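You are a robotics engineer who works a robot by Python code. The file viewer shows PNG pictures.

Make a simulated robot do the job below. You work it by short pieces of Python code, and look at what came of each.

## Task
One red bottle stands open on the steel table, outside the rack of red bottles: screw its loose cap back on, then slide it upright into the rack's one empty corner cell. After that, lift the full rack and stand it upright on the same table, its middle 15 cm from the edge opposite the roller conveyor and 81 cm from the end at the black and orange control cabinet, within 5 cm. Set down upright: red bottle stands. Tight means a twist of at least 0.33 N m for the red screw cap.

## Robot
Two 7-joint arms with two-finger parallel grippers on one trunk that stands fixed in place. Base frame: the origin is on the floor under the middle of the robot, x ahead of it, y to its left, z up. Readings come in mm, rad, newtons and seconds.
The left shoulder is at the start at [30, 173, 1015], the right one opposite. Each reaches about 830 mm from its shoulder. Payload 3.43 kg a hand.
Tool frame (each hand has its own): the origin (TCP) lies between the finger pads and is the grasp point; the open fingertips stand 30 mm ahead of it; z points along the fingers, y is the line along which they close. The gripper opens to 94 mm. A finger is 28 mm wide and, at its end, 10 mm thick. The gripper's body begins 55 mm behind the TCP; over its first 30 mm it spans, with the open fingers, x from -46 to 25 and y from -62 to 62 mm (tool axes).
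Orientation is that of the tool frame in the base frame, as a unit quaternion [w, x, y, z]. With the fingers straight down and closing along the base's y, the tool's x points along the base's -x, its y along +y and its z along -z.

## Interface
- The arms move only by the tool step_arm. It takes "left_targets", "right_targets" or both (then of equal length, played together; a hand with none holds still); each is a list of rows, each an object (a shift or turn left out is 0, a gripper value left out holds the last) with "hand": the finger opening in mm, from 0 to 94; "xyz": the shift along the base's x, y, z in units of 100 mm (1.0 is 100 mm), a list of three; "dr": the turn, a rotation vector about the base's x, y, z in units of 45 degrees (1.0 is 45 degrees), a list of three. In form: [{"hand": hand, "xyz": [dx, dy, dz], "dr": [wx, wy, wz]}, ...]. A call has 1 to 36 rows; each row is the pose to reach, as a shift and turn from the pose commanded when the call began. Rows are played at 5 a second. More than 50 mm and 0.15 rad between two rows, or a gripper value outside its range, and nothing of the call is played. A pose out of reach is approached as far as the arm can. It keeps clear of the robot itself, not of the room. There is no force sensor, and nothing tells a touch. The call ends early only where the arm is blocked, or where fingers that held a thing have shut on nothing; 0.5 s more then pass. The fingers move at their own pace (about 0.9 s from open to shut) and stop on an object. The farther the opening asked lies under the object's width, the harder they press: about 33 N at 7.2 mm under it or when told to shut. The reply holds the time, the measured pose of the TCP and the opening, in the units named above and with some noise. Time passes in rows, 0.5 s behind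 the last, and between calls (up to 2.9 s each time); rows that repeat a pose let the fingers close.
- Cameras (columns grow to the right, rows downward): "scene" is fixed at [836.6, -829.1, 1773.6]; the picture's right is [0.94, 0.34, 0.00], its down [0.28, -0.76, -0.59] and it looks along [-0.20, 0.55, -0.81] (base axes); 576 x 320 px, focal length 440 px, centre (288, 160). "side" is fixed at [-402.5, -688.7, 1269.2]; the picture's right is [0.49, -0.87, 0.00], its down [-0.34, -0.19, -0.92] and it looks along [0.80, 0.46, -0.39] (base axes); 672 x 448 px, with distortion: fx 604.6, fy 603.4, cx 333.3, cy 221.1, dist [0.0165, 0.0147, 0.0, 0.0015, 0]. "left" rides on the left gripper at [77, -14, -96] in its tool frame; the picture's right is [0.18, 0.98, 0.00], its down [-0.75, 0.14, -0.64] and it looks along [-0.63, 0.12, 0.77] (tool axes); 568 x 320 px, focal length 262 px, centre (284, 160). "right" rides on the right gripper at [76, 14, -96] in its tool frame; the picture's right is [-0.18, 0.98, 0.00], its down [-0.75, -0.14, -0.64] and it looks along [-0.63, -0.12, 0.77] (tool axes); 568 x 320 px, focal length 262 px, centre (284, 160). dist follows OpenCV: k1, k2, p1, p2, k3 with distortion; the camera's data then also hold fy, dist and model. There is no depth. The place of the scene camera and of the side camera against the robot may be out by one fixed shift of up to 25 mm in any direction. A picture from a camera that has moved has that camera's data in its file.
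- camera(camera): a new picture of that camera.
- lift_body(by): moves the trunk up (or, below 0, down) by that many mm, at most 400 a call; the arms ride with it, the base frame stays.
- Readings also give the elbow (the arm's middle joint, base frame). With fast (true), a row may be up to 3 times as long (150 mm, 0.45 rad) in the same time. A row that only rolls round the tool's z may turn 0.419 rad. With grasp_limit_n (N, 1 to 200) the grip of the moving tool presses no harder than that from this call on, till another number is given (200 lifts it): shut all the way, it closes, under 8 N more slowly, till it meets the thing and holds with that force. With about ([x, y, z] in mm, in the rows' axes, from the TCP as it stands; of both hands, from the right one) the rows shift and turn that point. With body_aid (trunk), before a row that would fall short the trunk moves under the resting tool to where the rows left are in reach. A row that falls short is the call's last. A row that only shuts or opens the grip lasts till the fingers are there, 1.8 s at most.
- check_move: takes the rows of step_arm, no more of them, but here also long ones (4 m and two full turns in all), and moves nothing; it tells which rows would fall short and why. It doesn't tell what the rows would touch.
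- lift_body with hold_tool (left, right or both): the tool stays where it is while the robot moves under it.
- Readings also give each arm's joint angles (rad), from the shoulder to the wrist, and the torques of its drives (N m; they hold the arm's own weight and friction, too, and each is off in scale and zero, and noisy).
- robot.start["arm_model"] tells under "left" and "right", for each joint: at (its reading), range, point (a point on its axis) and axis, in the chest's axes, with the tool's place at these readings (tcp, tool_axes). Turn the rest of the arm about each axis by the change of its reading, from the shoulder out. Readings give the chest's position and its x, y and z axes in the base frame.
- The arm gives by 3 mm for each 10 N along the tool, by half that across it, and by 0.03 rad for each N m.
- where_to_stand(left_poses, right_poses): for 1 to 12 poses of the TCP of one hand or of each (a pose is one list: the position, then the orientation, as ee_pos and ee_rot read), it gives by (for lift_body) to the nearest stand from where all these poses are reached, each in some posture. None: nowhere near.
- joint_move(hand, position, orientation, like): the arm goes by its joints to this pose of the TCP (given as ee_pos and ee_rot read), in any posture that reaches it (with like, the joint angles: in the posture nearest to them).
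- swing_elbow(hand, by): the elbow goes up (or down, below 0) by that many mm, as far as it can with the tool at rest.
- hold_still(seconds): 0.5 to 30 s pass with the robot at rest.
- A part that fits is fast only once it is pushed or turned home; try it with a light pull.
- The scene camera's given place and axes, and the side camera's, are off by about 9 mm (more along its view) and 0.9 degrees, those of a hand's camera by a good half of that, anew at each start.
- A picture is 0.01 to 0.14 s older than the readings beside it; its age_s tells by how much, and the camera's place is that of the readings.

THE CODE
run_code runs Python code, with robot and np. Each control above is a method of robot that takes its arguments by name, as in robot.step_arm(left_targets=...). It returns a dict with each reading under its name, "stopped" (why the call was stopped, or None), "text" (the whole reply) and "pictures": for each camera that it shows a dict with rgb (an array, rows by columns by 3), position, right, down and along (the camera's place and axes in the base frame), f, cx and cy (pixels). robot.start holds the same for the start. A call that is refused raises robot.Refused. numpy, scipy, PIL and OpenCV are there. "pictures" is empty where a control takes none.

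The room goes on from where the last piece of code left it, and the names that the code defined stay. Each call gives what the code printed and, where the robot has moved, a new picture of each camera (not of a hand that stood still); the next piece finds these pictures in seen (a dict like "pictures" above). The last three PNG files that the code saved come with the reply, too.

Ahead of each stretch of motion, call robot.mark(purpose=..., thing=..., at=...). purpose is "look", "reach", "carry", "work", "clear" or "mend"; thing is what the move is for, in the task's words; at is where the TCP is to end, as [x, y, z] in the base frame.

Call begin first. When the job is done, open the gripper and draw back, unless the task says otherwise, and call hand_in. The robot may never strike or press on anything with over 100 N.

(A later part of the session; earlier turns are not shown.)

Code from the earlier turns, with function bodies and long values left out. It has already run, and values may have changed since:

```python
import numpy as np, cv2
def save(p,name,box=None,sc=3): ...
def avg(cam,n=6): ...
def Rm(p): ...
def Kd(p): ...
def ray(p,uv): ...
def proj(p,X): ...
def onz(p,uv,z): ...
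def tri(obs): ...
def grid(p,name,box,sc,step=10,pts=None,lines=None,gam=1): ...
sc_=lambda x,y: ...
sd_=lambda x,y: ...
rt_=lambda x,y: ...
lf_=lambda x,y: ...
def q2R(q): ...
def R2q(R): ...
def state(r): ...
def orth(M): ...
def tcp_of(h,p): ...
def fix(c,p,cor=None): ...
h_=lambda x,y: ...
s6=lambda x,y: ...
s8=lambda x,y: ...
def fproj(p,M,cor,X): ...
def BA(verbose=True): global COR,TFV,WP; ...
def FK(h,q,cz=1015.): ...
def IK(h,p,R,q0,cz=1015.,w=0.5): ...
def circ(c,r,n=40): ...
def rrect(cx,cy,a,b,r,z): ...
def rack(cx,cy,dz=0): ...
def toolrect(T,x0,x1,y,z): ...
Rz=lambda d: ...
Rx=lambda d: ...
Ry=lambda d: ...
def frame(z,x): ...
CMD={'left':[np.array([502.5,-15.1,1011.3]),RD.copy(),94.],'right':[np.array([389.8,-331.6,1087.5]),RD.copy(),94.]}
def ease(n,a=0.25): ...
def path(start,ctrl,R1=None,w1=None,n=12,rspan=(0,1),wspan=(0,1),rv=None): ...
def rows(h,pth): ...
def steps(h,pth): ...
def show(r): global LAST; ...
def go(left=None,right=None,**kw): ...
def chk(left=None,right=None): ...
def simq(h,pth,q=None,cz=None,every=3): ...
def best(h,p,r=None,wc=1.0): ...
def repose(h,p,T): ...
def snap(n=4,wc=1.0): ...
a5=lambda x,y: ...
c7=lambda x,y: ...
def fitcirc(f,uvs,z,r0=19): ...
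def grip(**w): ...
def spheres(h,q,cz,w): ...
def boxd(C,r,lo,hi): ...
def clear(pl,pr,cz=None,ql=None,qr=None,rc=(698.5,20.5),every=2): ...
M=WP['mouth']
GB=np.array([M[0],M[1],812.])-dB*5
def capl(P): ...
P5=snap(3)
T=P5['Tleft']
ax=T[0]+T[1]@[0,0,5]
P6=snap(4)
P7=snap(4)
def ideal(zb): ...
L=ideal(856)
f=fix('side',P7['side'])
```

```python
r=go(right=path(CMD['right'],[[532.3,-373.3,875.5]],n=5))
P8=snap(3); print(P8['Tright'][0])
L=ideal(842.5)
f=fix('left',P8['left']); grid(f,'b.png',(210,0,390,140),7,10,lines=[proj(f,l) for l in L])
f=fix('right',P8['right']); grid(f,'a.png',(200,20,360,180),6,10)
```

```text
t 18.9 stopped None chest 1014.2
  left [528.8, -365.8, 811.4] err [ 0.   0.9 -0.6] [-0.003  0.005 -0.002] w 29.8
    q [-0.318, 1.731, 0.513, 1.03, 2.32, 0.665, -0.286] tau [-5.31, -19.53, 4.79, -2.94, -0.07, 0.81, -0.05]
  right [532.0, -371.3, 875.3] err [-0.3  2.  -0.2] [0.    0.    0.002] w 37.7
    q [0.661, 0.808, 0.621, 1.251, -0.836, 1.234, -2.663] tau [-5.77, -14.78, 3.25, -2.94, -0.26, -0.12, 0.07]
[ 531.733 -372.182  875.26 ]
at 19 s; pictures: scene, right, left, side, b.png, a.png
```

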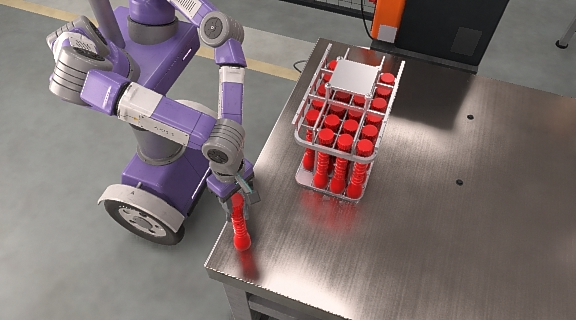

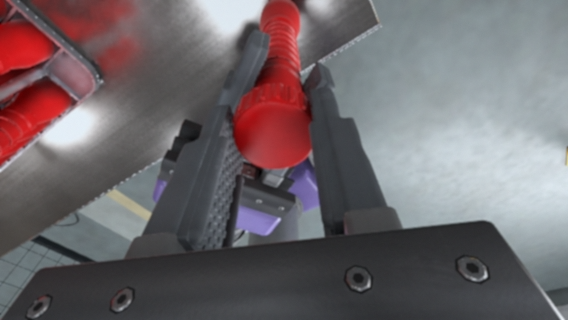

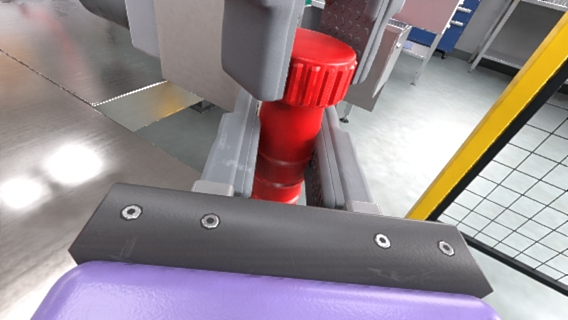

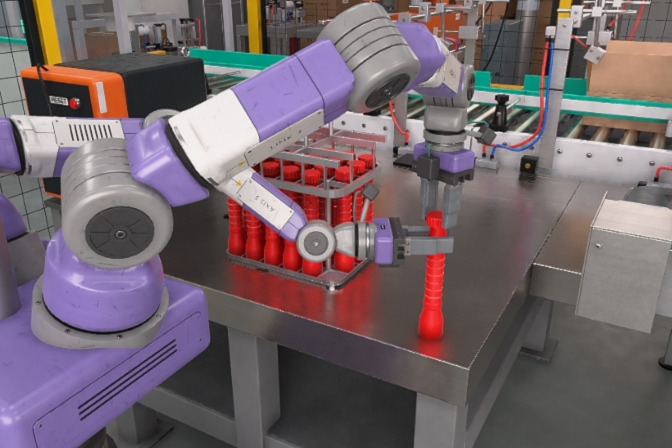

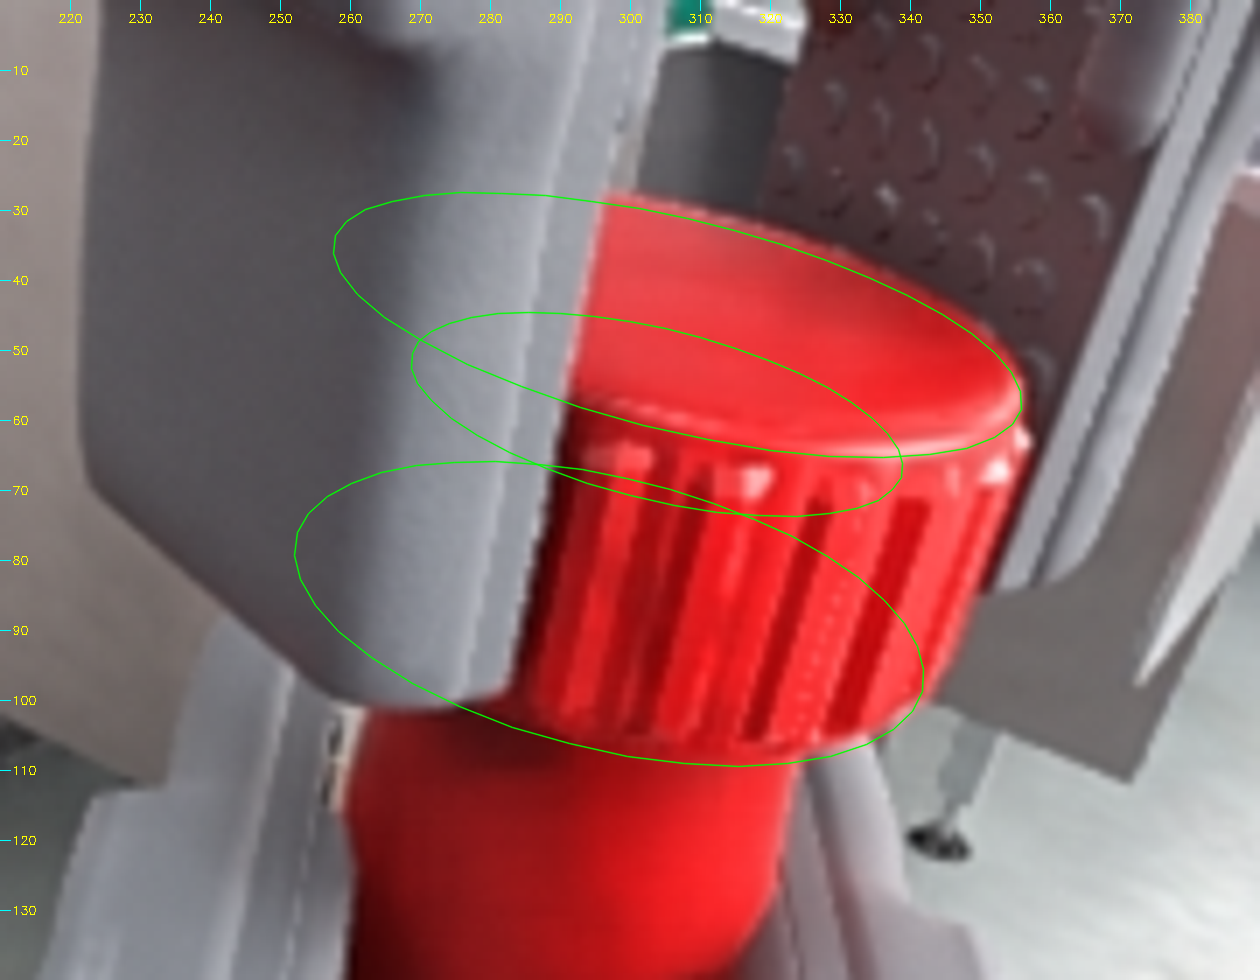

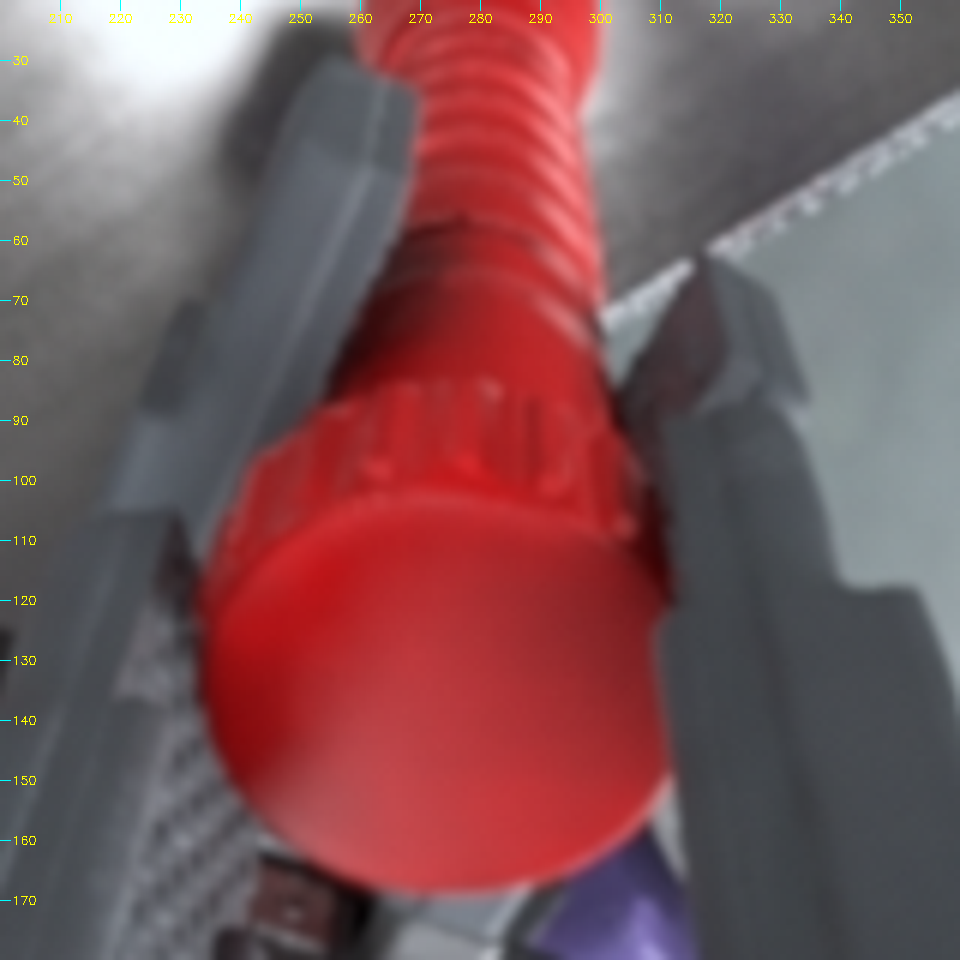

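```python
AX=np.array([531.2,-371.9]); OFF=np.array([-0.8,0.3,0])
def screw(deg,n,dz,a=0.12):
    p0,R0,w=CMD['right']; out=[]
    for s in ease(n,a):
        R=Rz(-deg*s)@R0; o=R@OFF
        out.append([np.array([AX[0]-o[0],AX[1]-o[1],p0[2]+dz*s]),R,w])
    return out
robot.mark(purpose='work',thing='red screw cap',at=[531,-372,872])
p=screw(176,24,-1.8); print(steps('right',p))
r=go(right=p); turned=176
P9=snap(3)
L=ideal(841.2)
f=fix('left',P9['left']); grid(f,'b.png',(210,0,390,140),7,10,lines=[proj(f,l) for l in L])
f=fix('right',P9['right']); grid(f,'a.png',(200,20,360,180),6,10)
```

```text
(np.float64(1.4), 0.145)
t 24.0 stopped None chest 1015.9
  left [528.6, -365.7, 811.6] err [-0.2  1.  -0.4] [ 0.001 -0.002 -0.006] w 29.8
    q [-0.318, 1.733, 0.511, 1.028, 2.314, 0.667, -0.288] tau [-5.34, -19.43, 5.03, -4.01, 0.06, 1.38, 0.21]
  right [530.0, -371.5, 874.3] err [-0.3  0.4  0.6] [ 0.002 -0.002  0.003] w 37.7
    q [0.346, 0.724, 0.045, 1.271, -0.414, 1.07, 0.185] tau [-5.65, -14.35, 1.88, -3.8, -0.03, 0.0, 0.09]
at 24 s; pictures: scene, right, left, side, b.png, a.png
```

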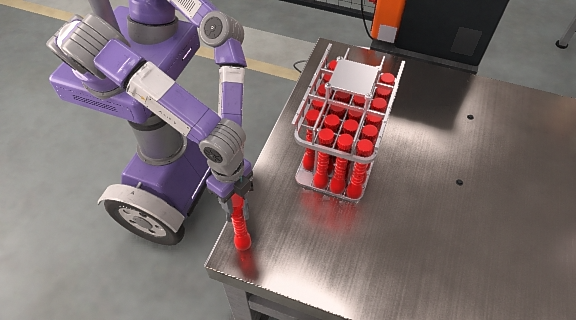

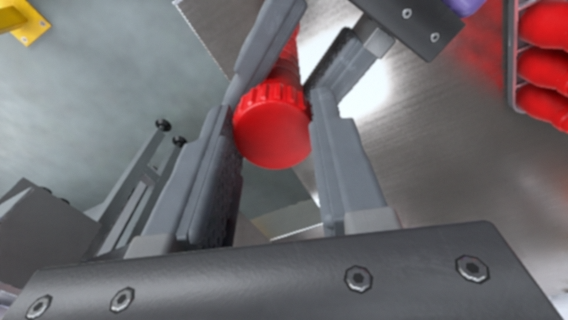

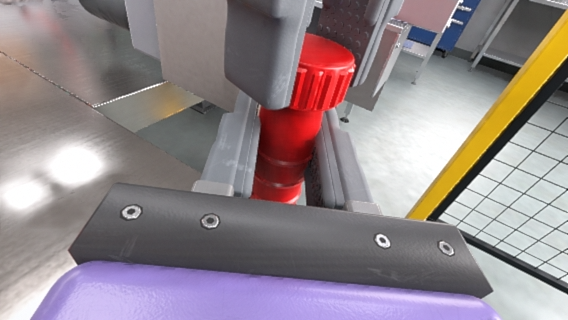

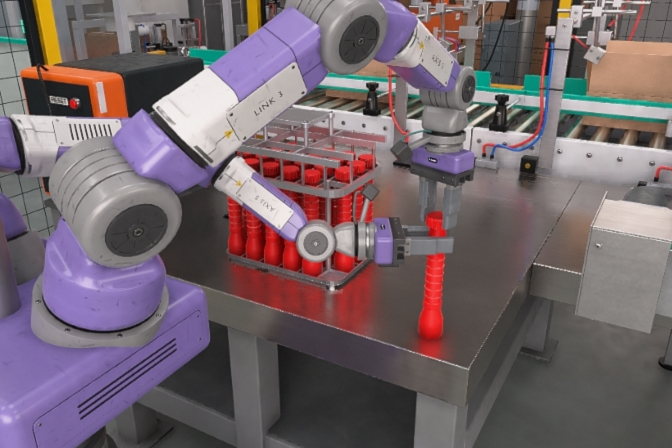

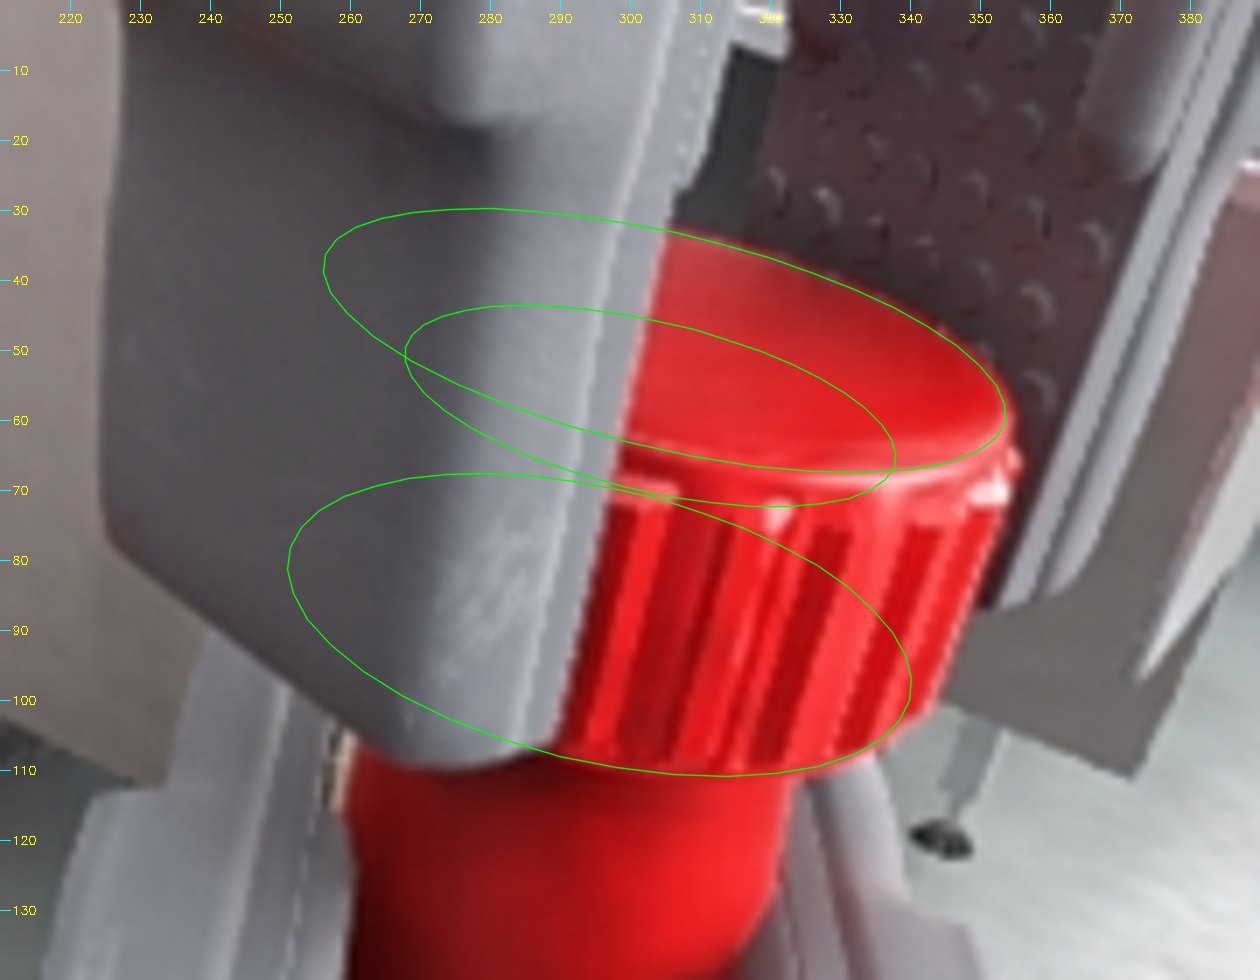

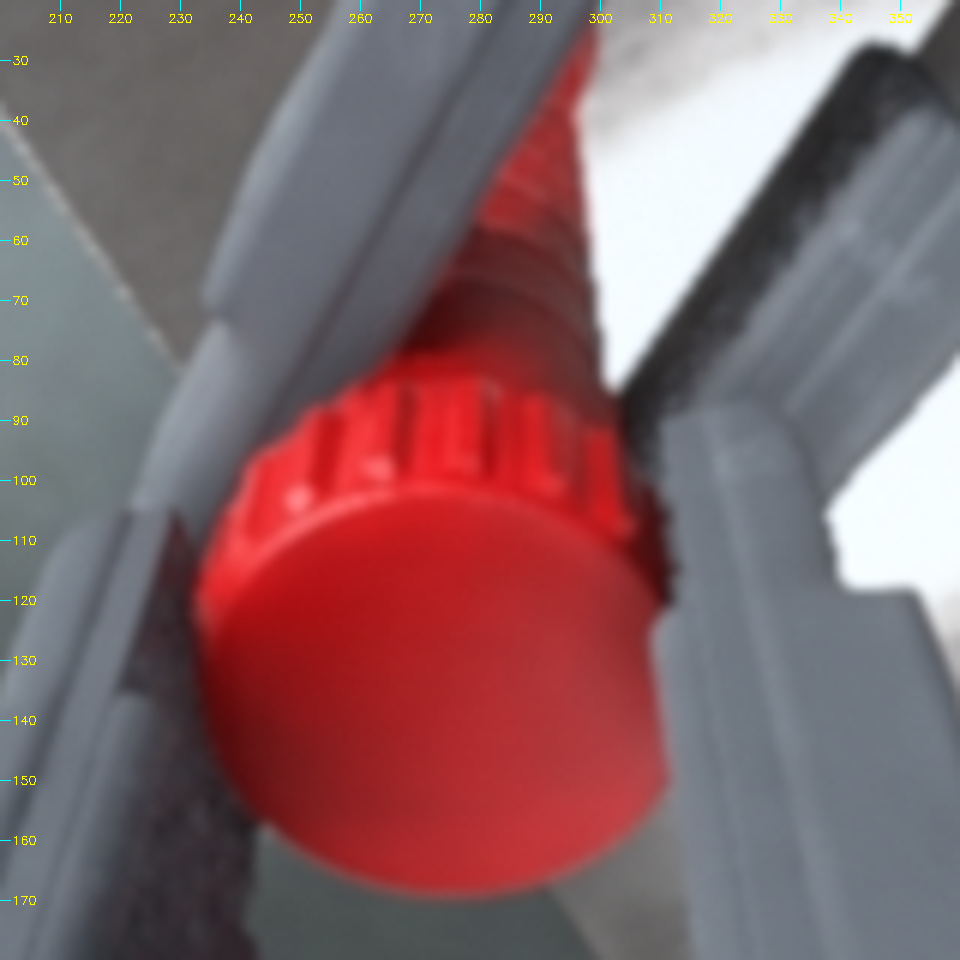

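```python
for deg,n in [(78,11),(22,3),(22,3),(22,3)]:
    p=screw(deg,n,-3.0*deg/360,a=0.12)
    r=go(right=p); turned+=deg; print('turned',turned)
    if r['stopped'] or r['right_joint torques'][6]>0.22: break
P10=snap(3)
L=ideal(840)
f=fix('left',P10['left']); grid(f,'b.png',(210,0,390,140),7,10,lines=[proj(f,l) for l in L])
f=fix('right',P10['right']); grid(f,'a.png',(200,20,360,180),6,10)
```

```text
t 26.4 stopped None chest 1015.9
  left [528.7, -365.6, 811.7] err [-0.1  1.1 -0.3] [-0.003  0.    -0.005] w 29.8
    q [-0.318, 1.733, 0.511, 1.028, 2.314, 0.667, -0.286] tau [-4.67, -19.45, 5.45, -3.78, 0.0, 1.25, 0.09]
  right [532.1, -372.0, 873.7] err [ 1.1 -0.9  0.6] [0.006 0.003 0.006] w 37.7
    q [0.187, 0.742, -0.225, 1.26, -0.202, 1.044, 1.419] tau [-7.09, -13.26, 0.82, -4.28, 0.09, 0.1, -0.04]
turned 254
t 27.3 stopped None chest 1015.9
  left [528.8, -365.6, 811.6] err [ 0.   1.1 -0.4] [-0.004  0.001 -0.006] w 29.8
    q [-0.316, 1.733, 0.511, 1.028, 2.314, 0.667, -0.284] tau [-5.01, -20.13, 4.71, -3.1, -0.08, 1.11, 0.01]
  right [532.6, -372.0, 873.4] err [ 1.3 -0.9  0.5] [ 0.002  0.001 -0.004] w 37.7
    q [0.133, 0.752, -0.319, 1.258, -0.129, 1.037, 1.766] tau [-6.62, -13.08, 0.65, -3.98, 0.01, 0.14, -0.02]
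turned 276
t 28.3 stopped None chest 1015.9
  left [528.8, -365.5, 811.7] err [ 0.   1.2 -0.3] [-0.002  0.001 -0.002] w 29.8
    q [-0.316, 1.733, 0.511, 1.028, 2.314, 0.667, -0.284] tau [-5.07, -19.14, 4.93, -2.71, -0.07, 1.07, -0.03]
  right [532.2, -371.9, 873.4] err [ 0.6 -0.7  0.7] [ 0.003 -0.001  0.002] w 37.7
    q [0.084, 0.766, -0.408, 1.258, -0.052, 1.031, 2.096] tau [-7.39, -13.57, 0.17, -3.97, 0.12, 0.08, 0.05]
turned 298
t 29.2 stopped None chest 1015.9
  left [528.6, -365.6, 811.5] err [-0.2  1.1 -0.5] [-0.002  0.003 -0.005] w 29.8
    q [-0.318, 1.733, 0.511, 1.028, 2.314, 0.665, -0.284] tau [-5.26, -19.67, 5.3, -3.69, -0.13, 1.26, 0.03]
  right [532.2, -372.3, 873.1] err [ 0.3 -0.9  0.6] [0.004 0.003 0.001] w 37.7
    q [0.037, 0.784, -0.499, 1.257, 0.028, 1.031, 2.431] tau [-7.19, -12.72, -0.19, -4.17, 0.03, 0.13, 0.04]
turned 320
at 29 s; pictures: scene, right, left, side, b.png, a.png
```

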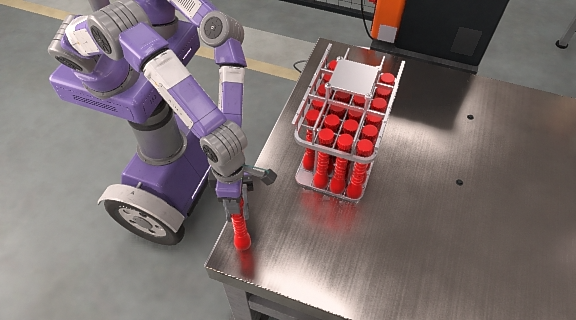

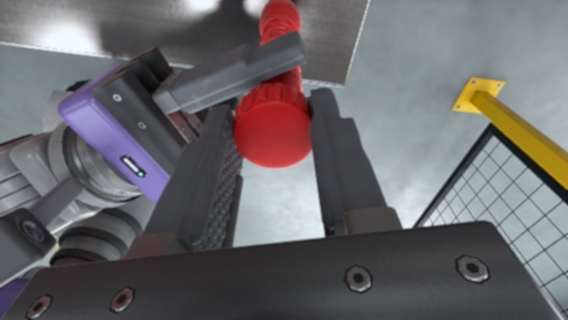

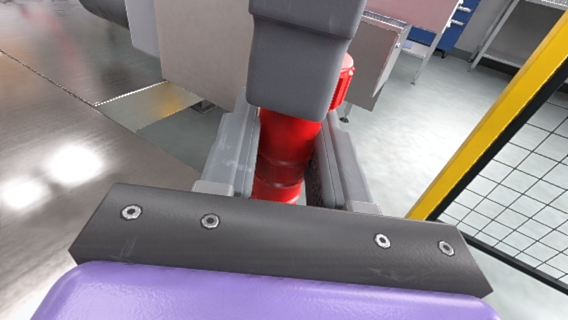

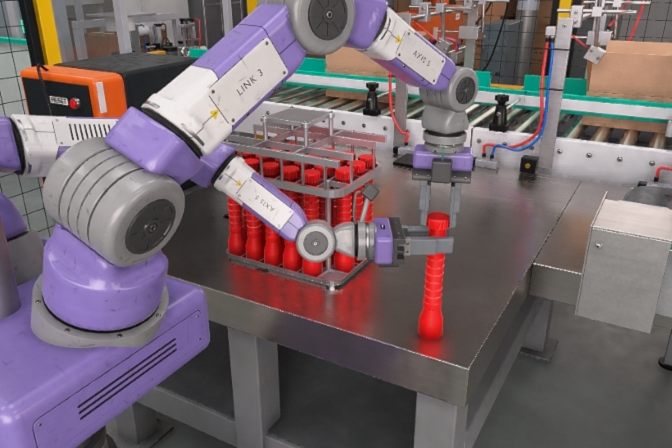

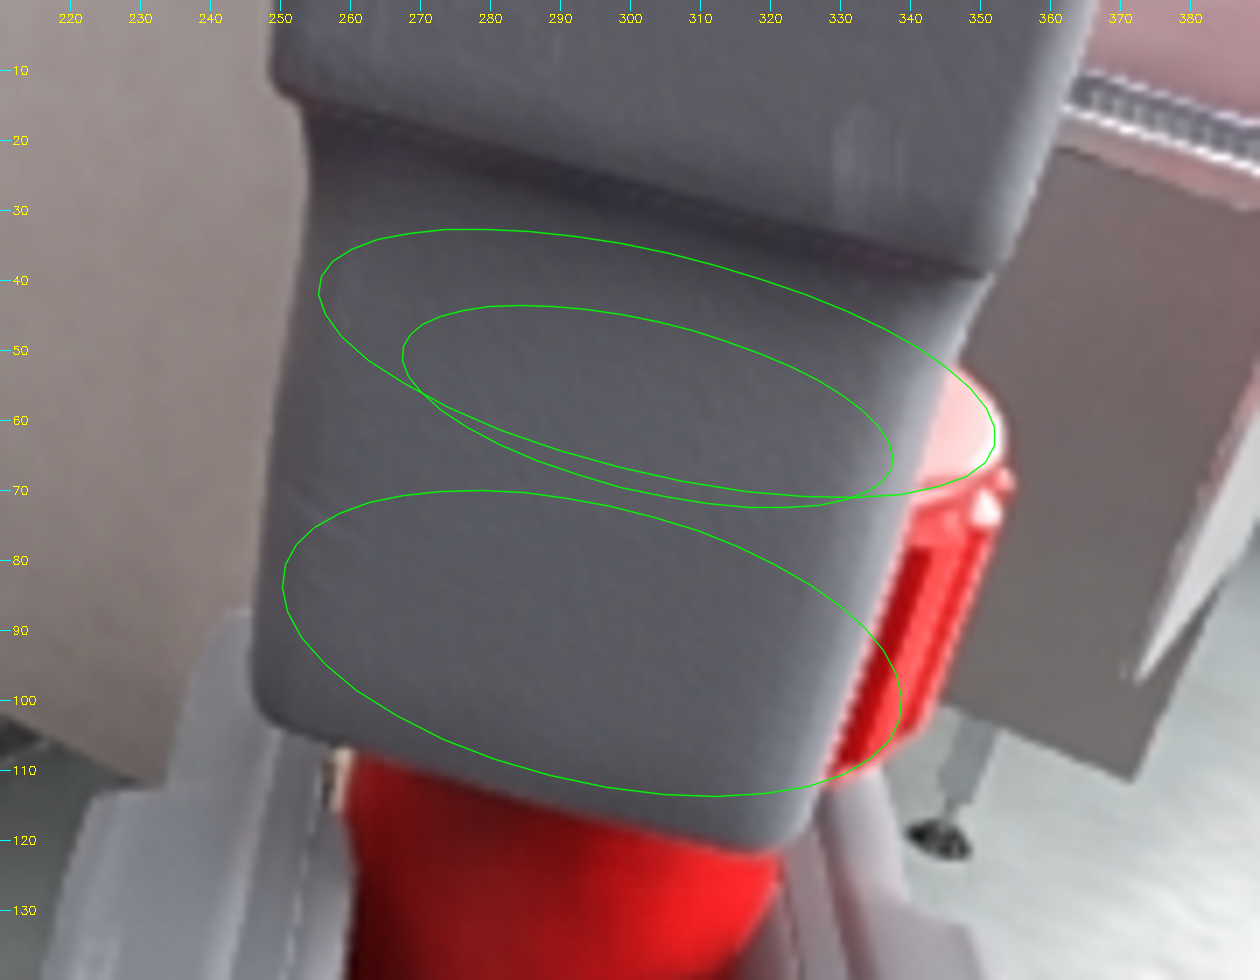

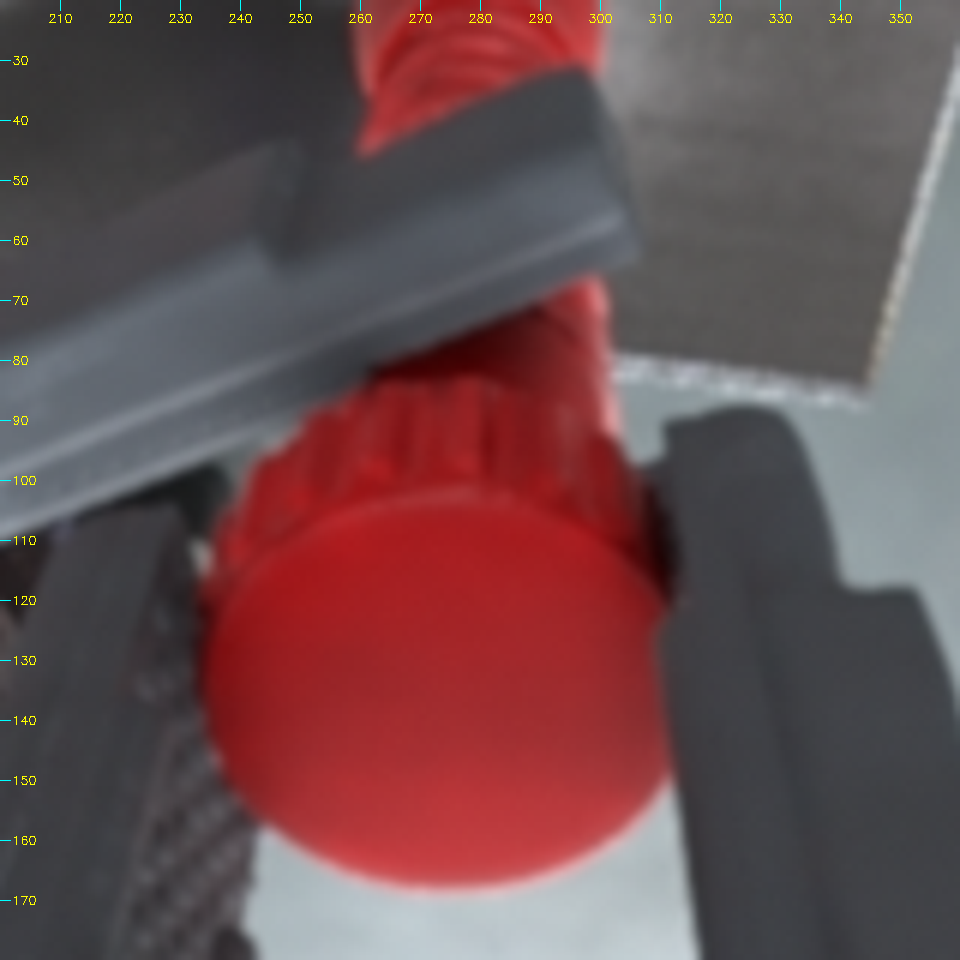

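```python
AX=np.array([531.4,-372.3])
for deg,n in [(20,3),(18,3)]:
    p=screw(deg,n,-2.5*deg/360,a=0.12)
    t=robot.check_move(right_targets=rows('right',p))['text']
    if 'every row' not in t: print(t); break
    r=go(right=p); turned+=deg; print('turned',turned)
    if r['stopped'] or r['right_joint torques'][6]>0.22: break
P11=snap(3)
L=ideal(839.7)
f=fix('left',P11['left']); grid(f,'b.png',(210,0,390,140),6,10,lines=[proj(f,l) for l in L])
f=fix('right',P11['right']); grid(f,'a.png',(200,20,360,180),6,10)
```

```text
t 30.2 stopped None chest 1015.2
  left [529.5, -365.7, 811.4] err [ 0.7  1.  -0.6] [-0.002  0.001 -0.004] w 27.6
    q [-0.316, 1.73, 0.513, 1.035, 2.318, 0.668, -0.288] tau [-4.85, -20.26, 5.07, -4.65, -0.19, 1.18, 0.07]
  right [532.7, -372.3, 871.9] err [ 0.5 -0.3 -0.5] [-0.    -0.004 -0.001] w 37.7
    q [0.003, 0.796, -0.56, 1.257, 0.08, 1.03, 2.751] tau [-7.53, -12.06, -0.07, -3.4, 0.25, 0.4, 0.1]
turned 340
t 31.1 stopped None chest 1015.7
  left [529.2, -365.2, 811.7] err [ 0.4  1.5 -0.3] [-0.002  0.001 -0.014] w 27.3
    q [-0.312, 1.731, 0.511, 1.03, 2.292, 0.665, -0.267] tau [-5.83, -19.98, 5.14, -3.82, 0.1, 1.13, 0.03]
  right [532.7, -372.4, 872.1] err [ 0.4 -0.1 -0.1] [-0.005 -0.003  0.012] w 37.7
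    q [-0.058, 0.827, -0.681, 1.26, 0.187, 1.03, 2.986] tau [-6.91, -12.12, -0.82, -3.9, 0.53, 0.48, 0.59]
turned 358
at 31 s; pictures: scene, right, left, side, b.png, a.png
```

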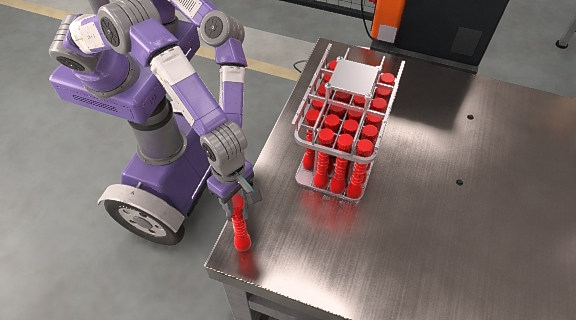

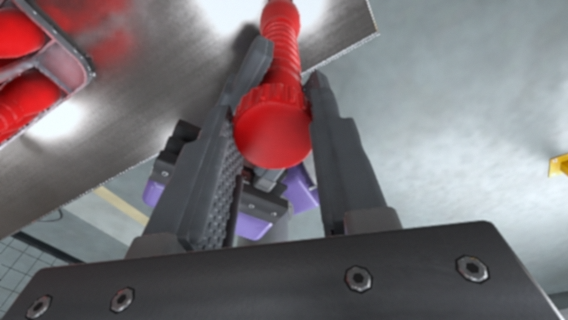

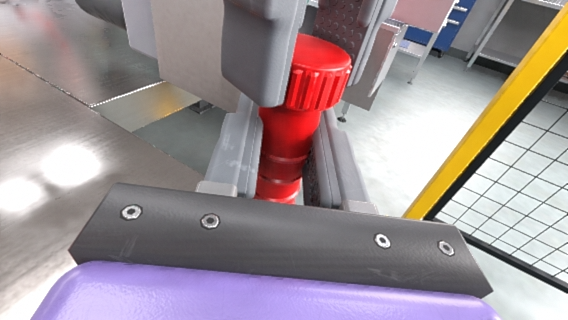

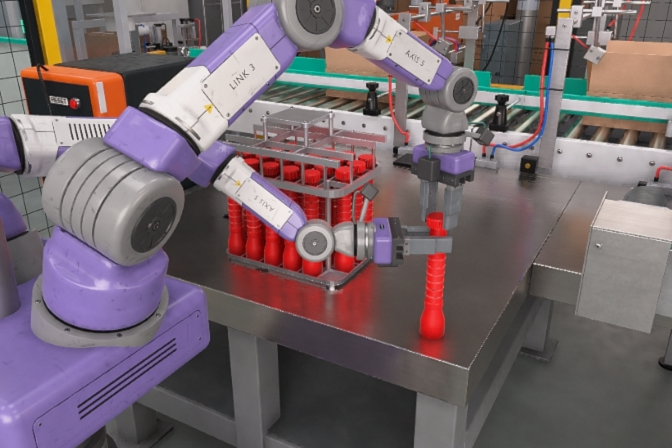

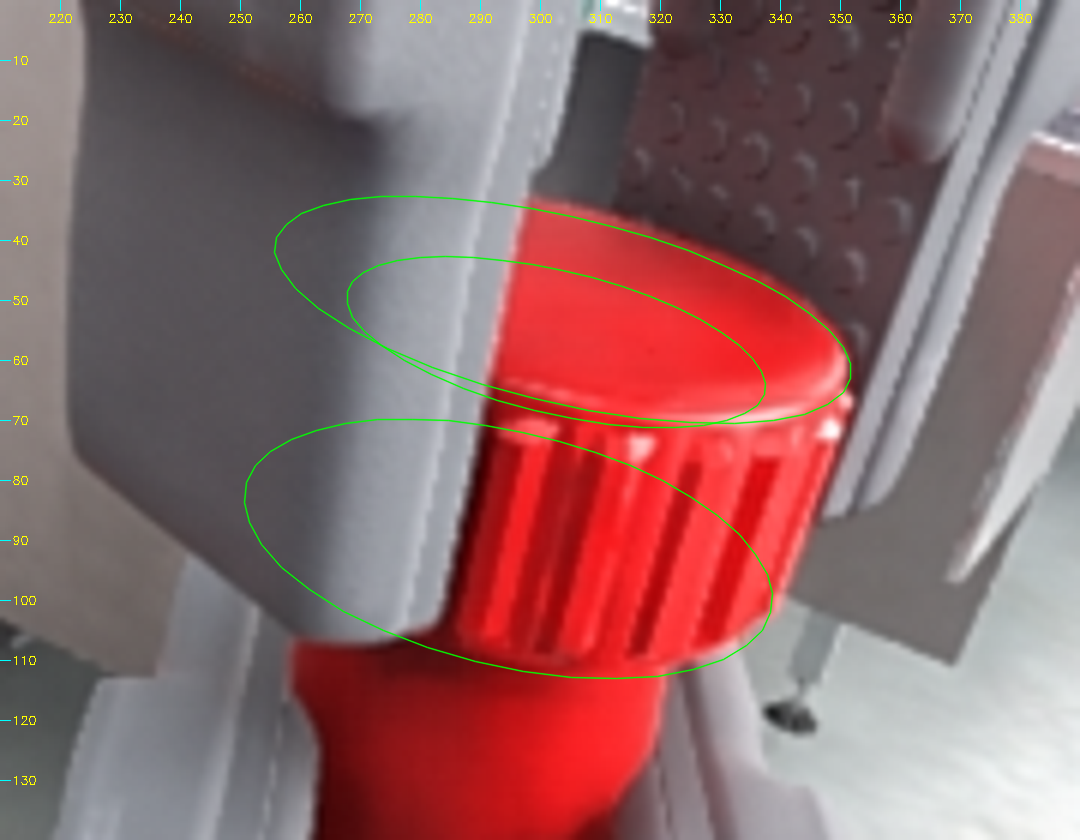

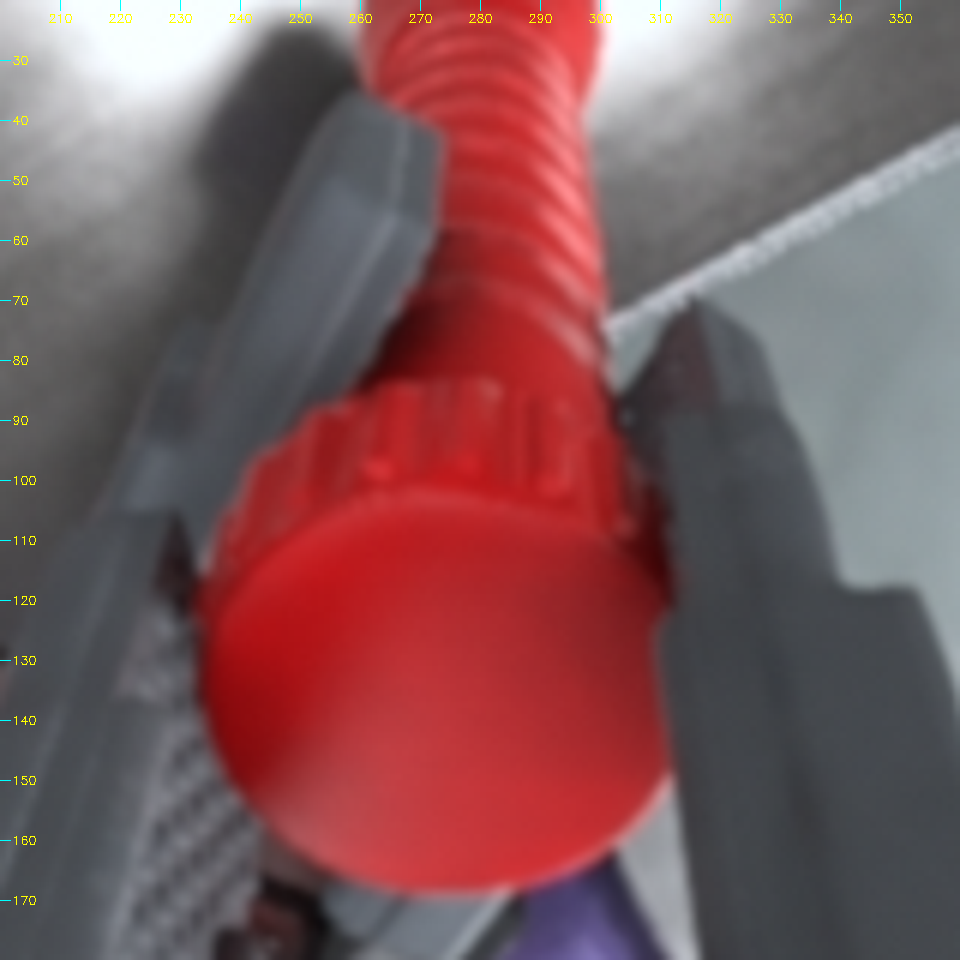

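```python
def lturn(deg,n):
    p0,R0,w=CMD['left']; c=np.array([531.3,-371.1,p0[2]])
    return [[c+Rz(deg*s)@(p0-c),Rz(deg*s)@R0,w] for s in ease(n)]
robot.mark(purpose='work',thing='red screw cap',at=[528,-367,812])
r=go(left=lturn(5,3))
P12=snap(3)
f=fix('left',P12['left']); grid(f,'b.png',(200,0,400,210),5,10)
f=fix('right',P12['right']); grid(f,'a.png',(200,20,360,180),6,10)
```

```text
t 32.1 stopped None chest 1015.6
  left [526.9, -366.8, 810.8] err [-1.5  0.2 -1.2] [ 0.004  0.004 -0.013] w 27.0
    q [-0.33, 1.728, 0.518, 1.072, 2.489, 0.716, -0.438] tau [-5.78, -19.74, 5.14, -4.42, 0.03, 1.37, -0.03]
  right [533.0, -372.6, 872.0] err [ 0.7 -0.3 -0.2] [-0.003 -0.006  0.014] w 37.7
    q [-0.058, 0.827, -0.681, 1.262, 0.187, 1.028, 2.985] tau [-6.78, -12.66, -0.56, -3.19, 0.42, 0.53, 0.52]
at 32 s; pictures: scene, left, side, b.png, a.png
```

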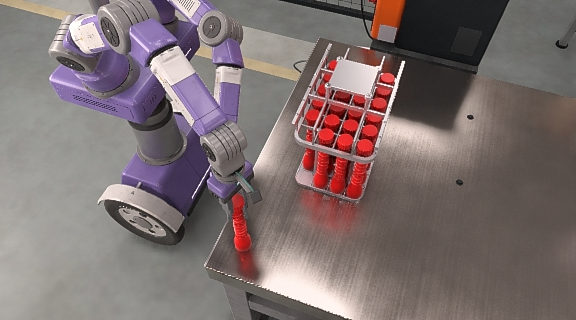

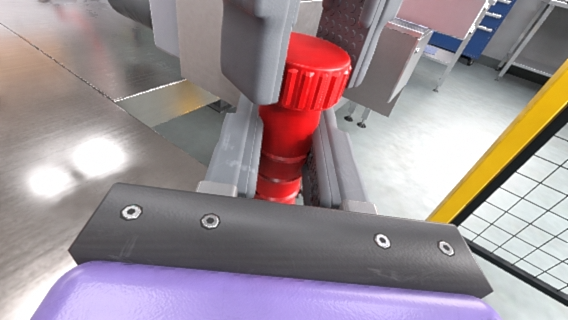

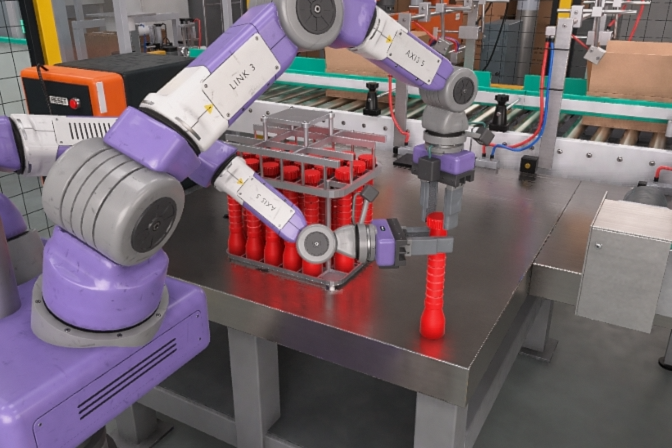

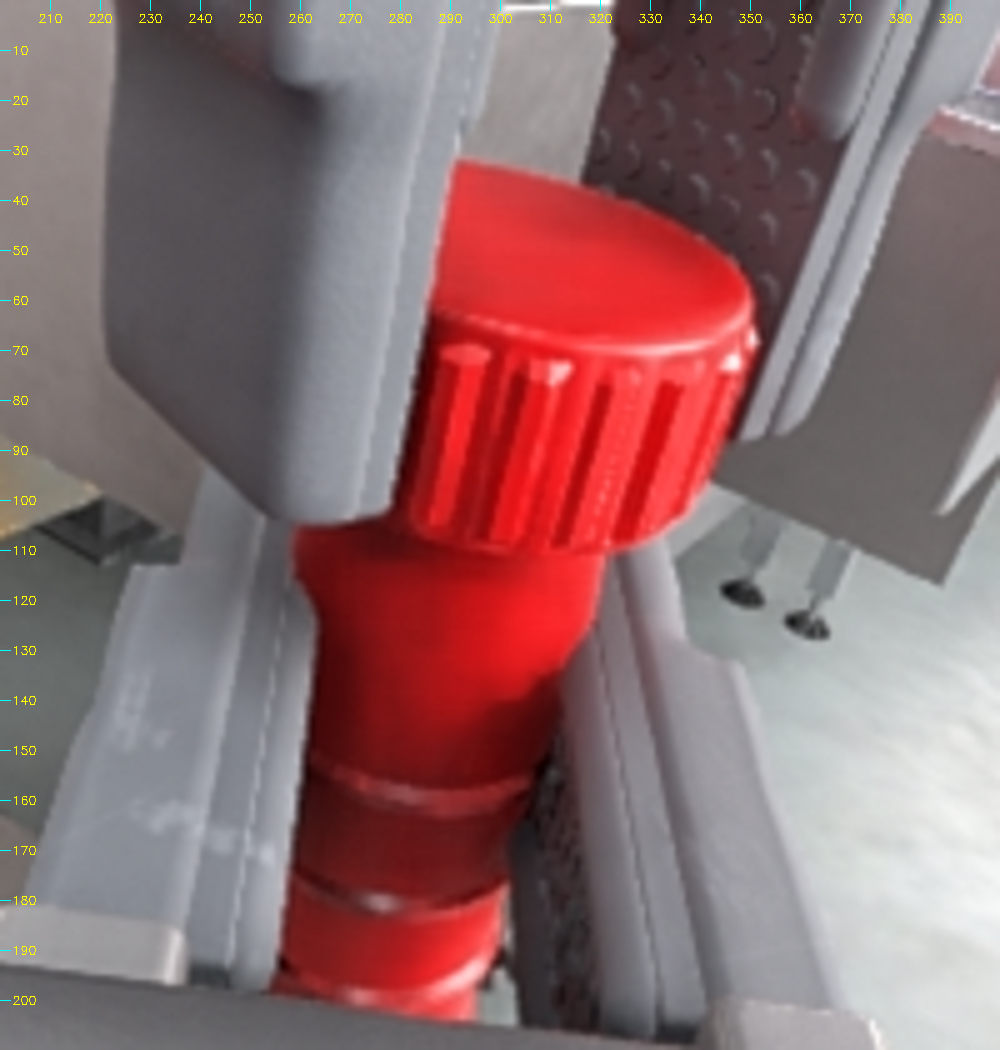

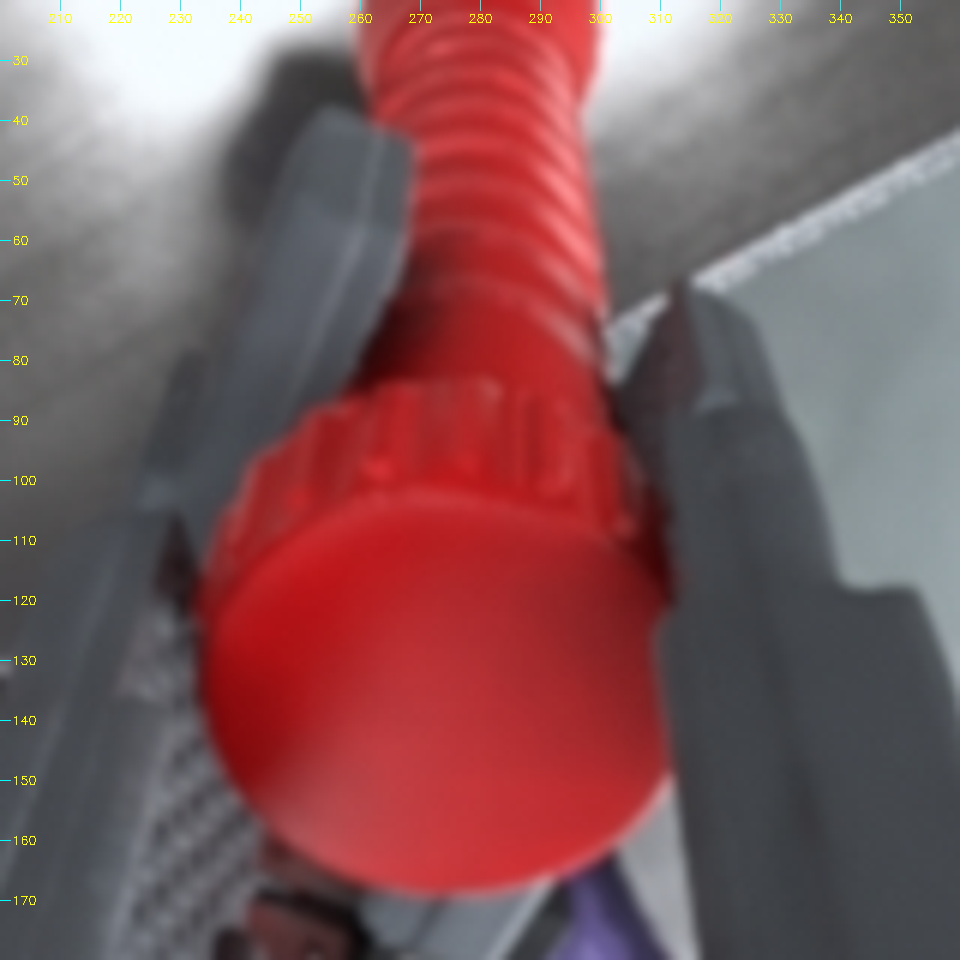

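```python
pl=lturn(7,3); pr=screw(-3,3,0)
chk(pl,pr)
r=go(pl,pr)
P13=snap(3)
f=fix('left',P13['left']); grid(f,'b.png',(200,0,400,210),5,10)
f=fix('right',P13['right']); grid(f,'a.png',(200,0,360,180),6,10)
L=[circ([M[0],M[1],857],19.3),circ([M[0],M[1],640],22.5),circ([M[0],M[1],619],16)]
f=fix('side',P13['side']); grid(f,'c.png',(400,190,470,350),7,10,lines=[proj(f,l) for l in L])
```

```text
every row is in reach
t 33.1 stopped None chest 1015.6
  left [526.6, -366.7, 812.9] err [-1.3  0.7  0.9] [ 0.001 -0.002 -0.015] w 26.9
    q [-0.367, 1.74, 0.531, 1.093, 2.698, 0.813, -0.604] tau [-4.47, -20.47, 5.03, -4.35, -0.15, 1.38, 0.07]
  right [532.8, -372.8, 872.0] err [ 0.5 -0.6 -0.2] [-0.003 -0.006  0.01 ] w 37.7
    q [-0.094, 0.85, -0.759, 1.264, 0.262, 1.037, 2.89] tau [-8.02, -12.51, -0.7, -2.72, 0.37, 0.85, 0.65]
at 33 s; pictures: scene, left, side, b.png, a.png, c.png
```

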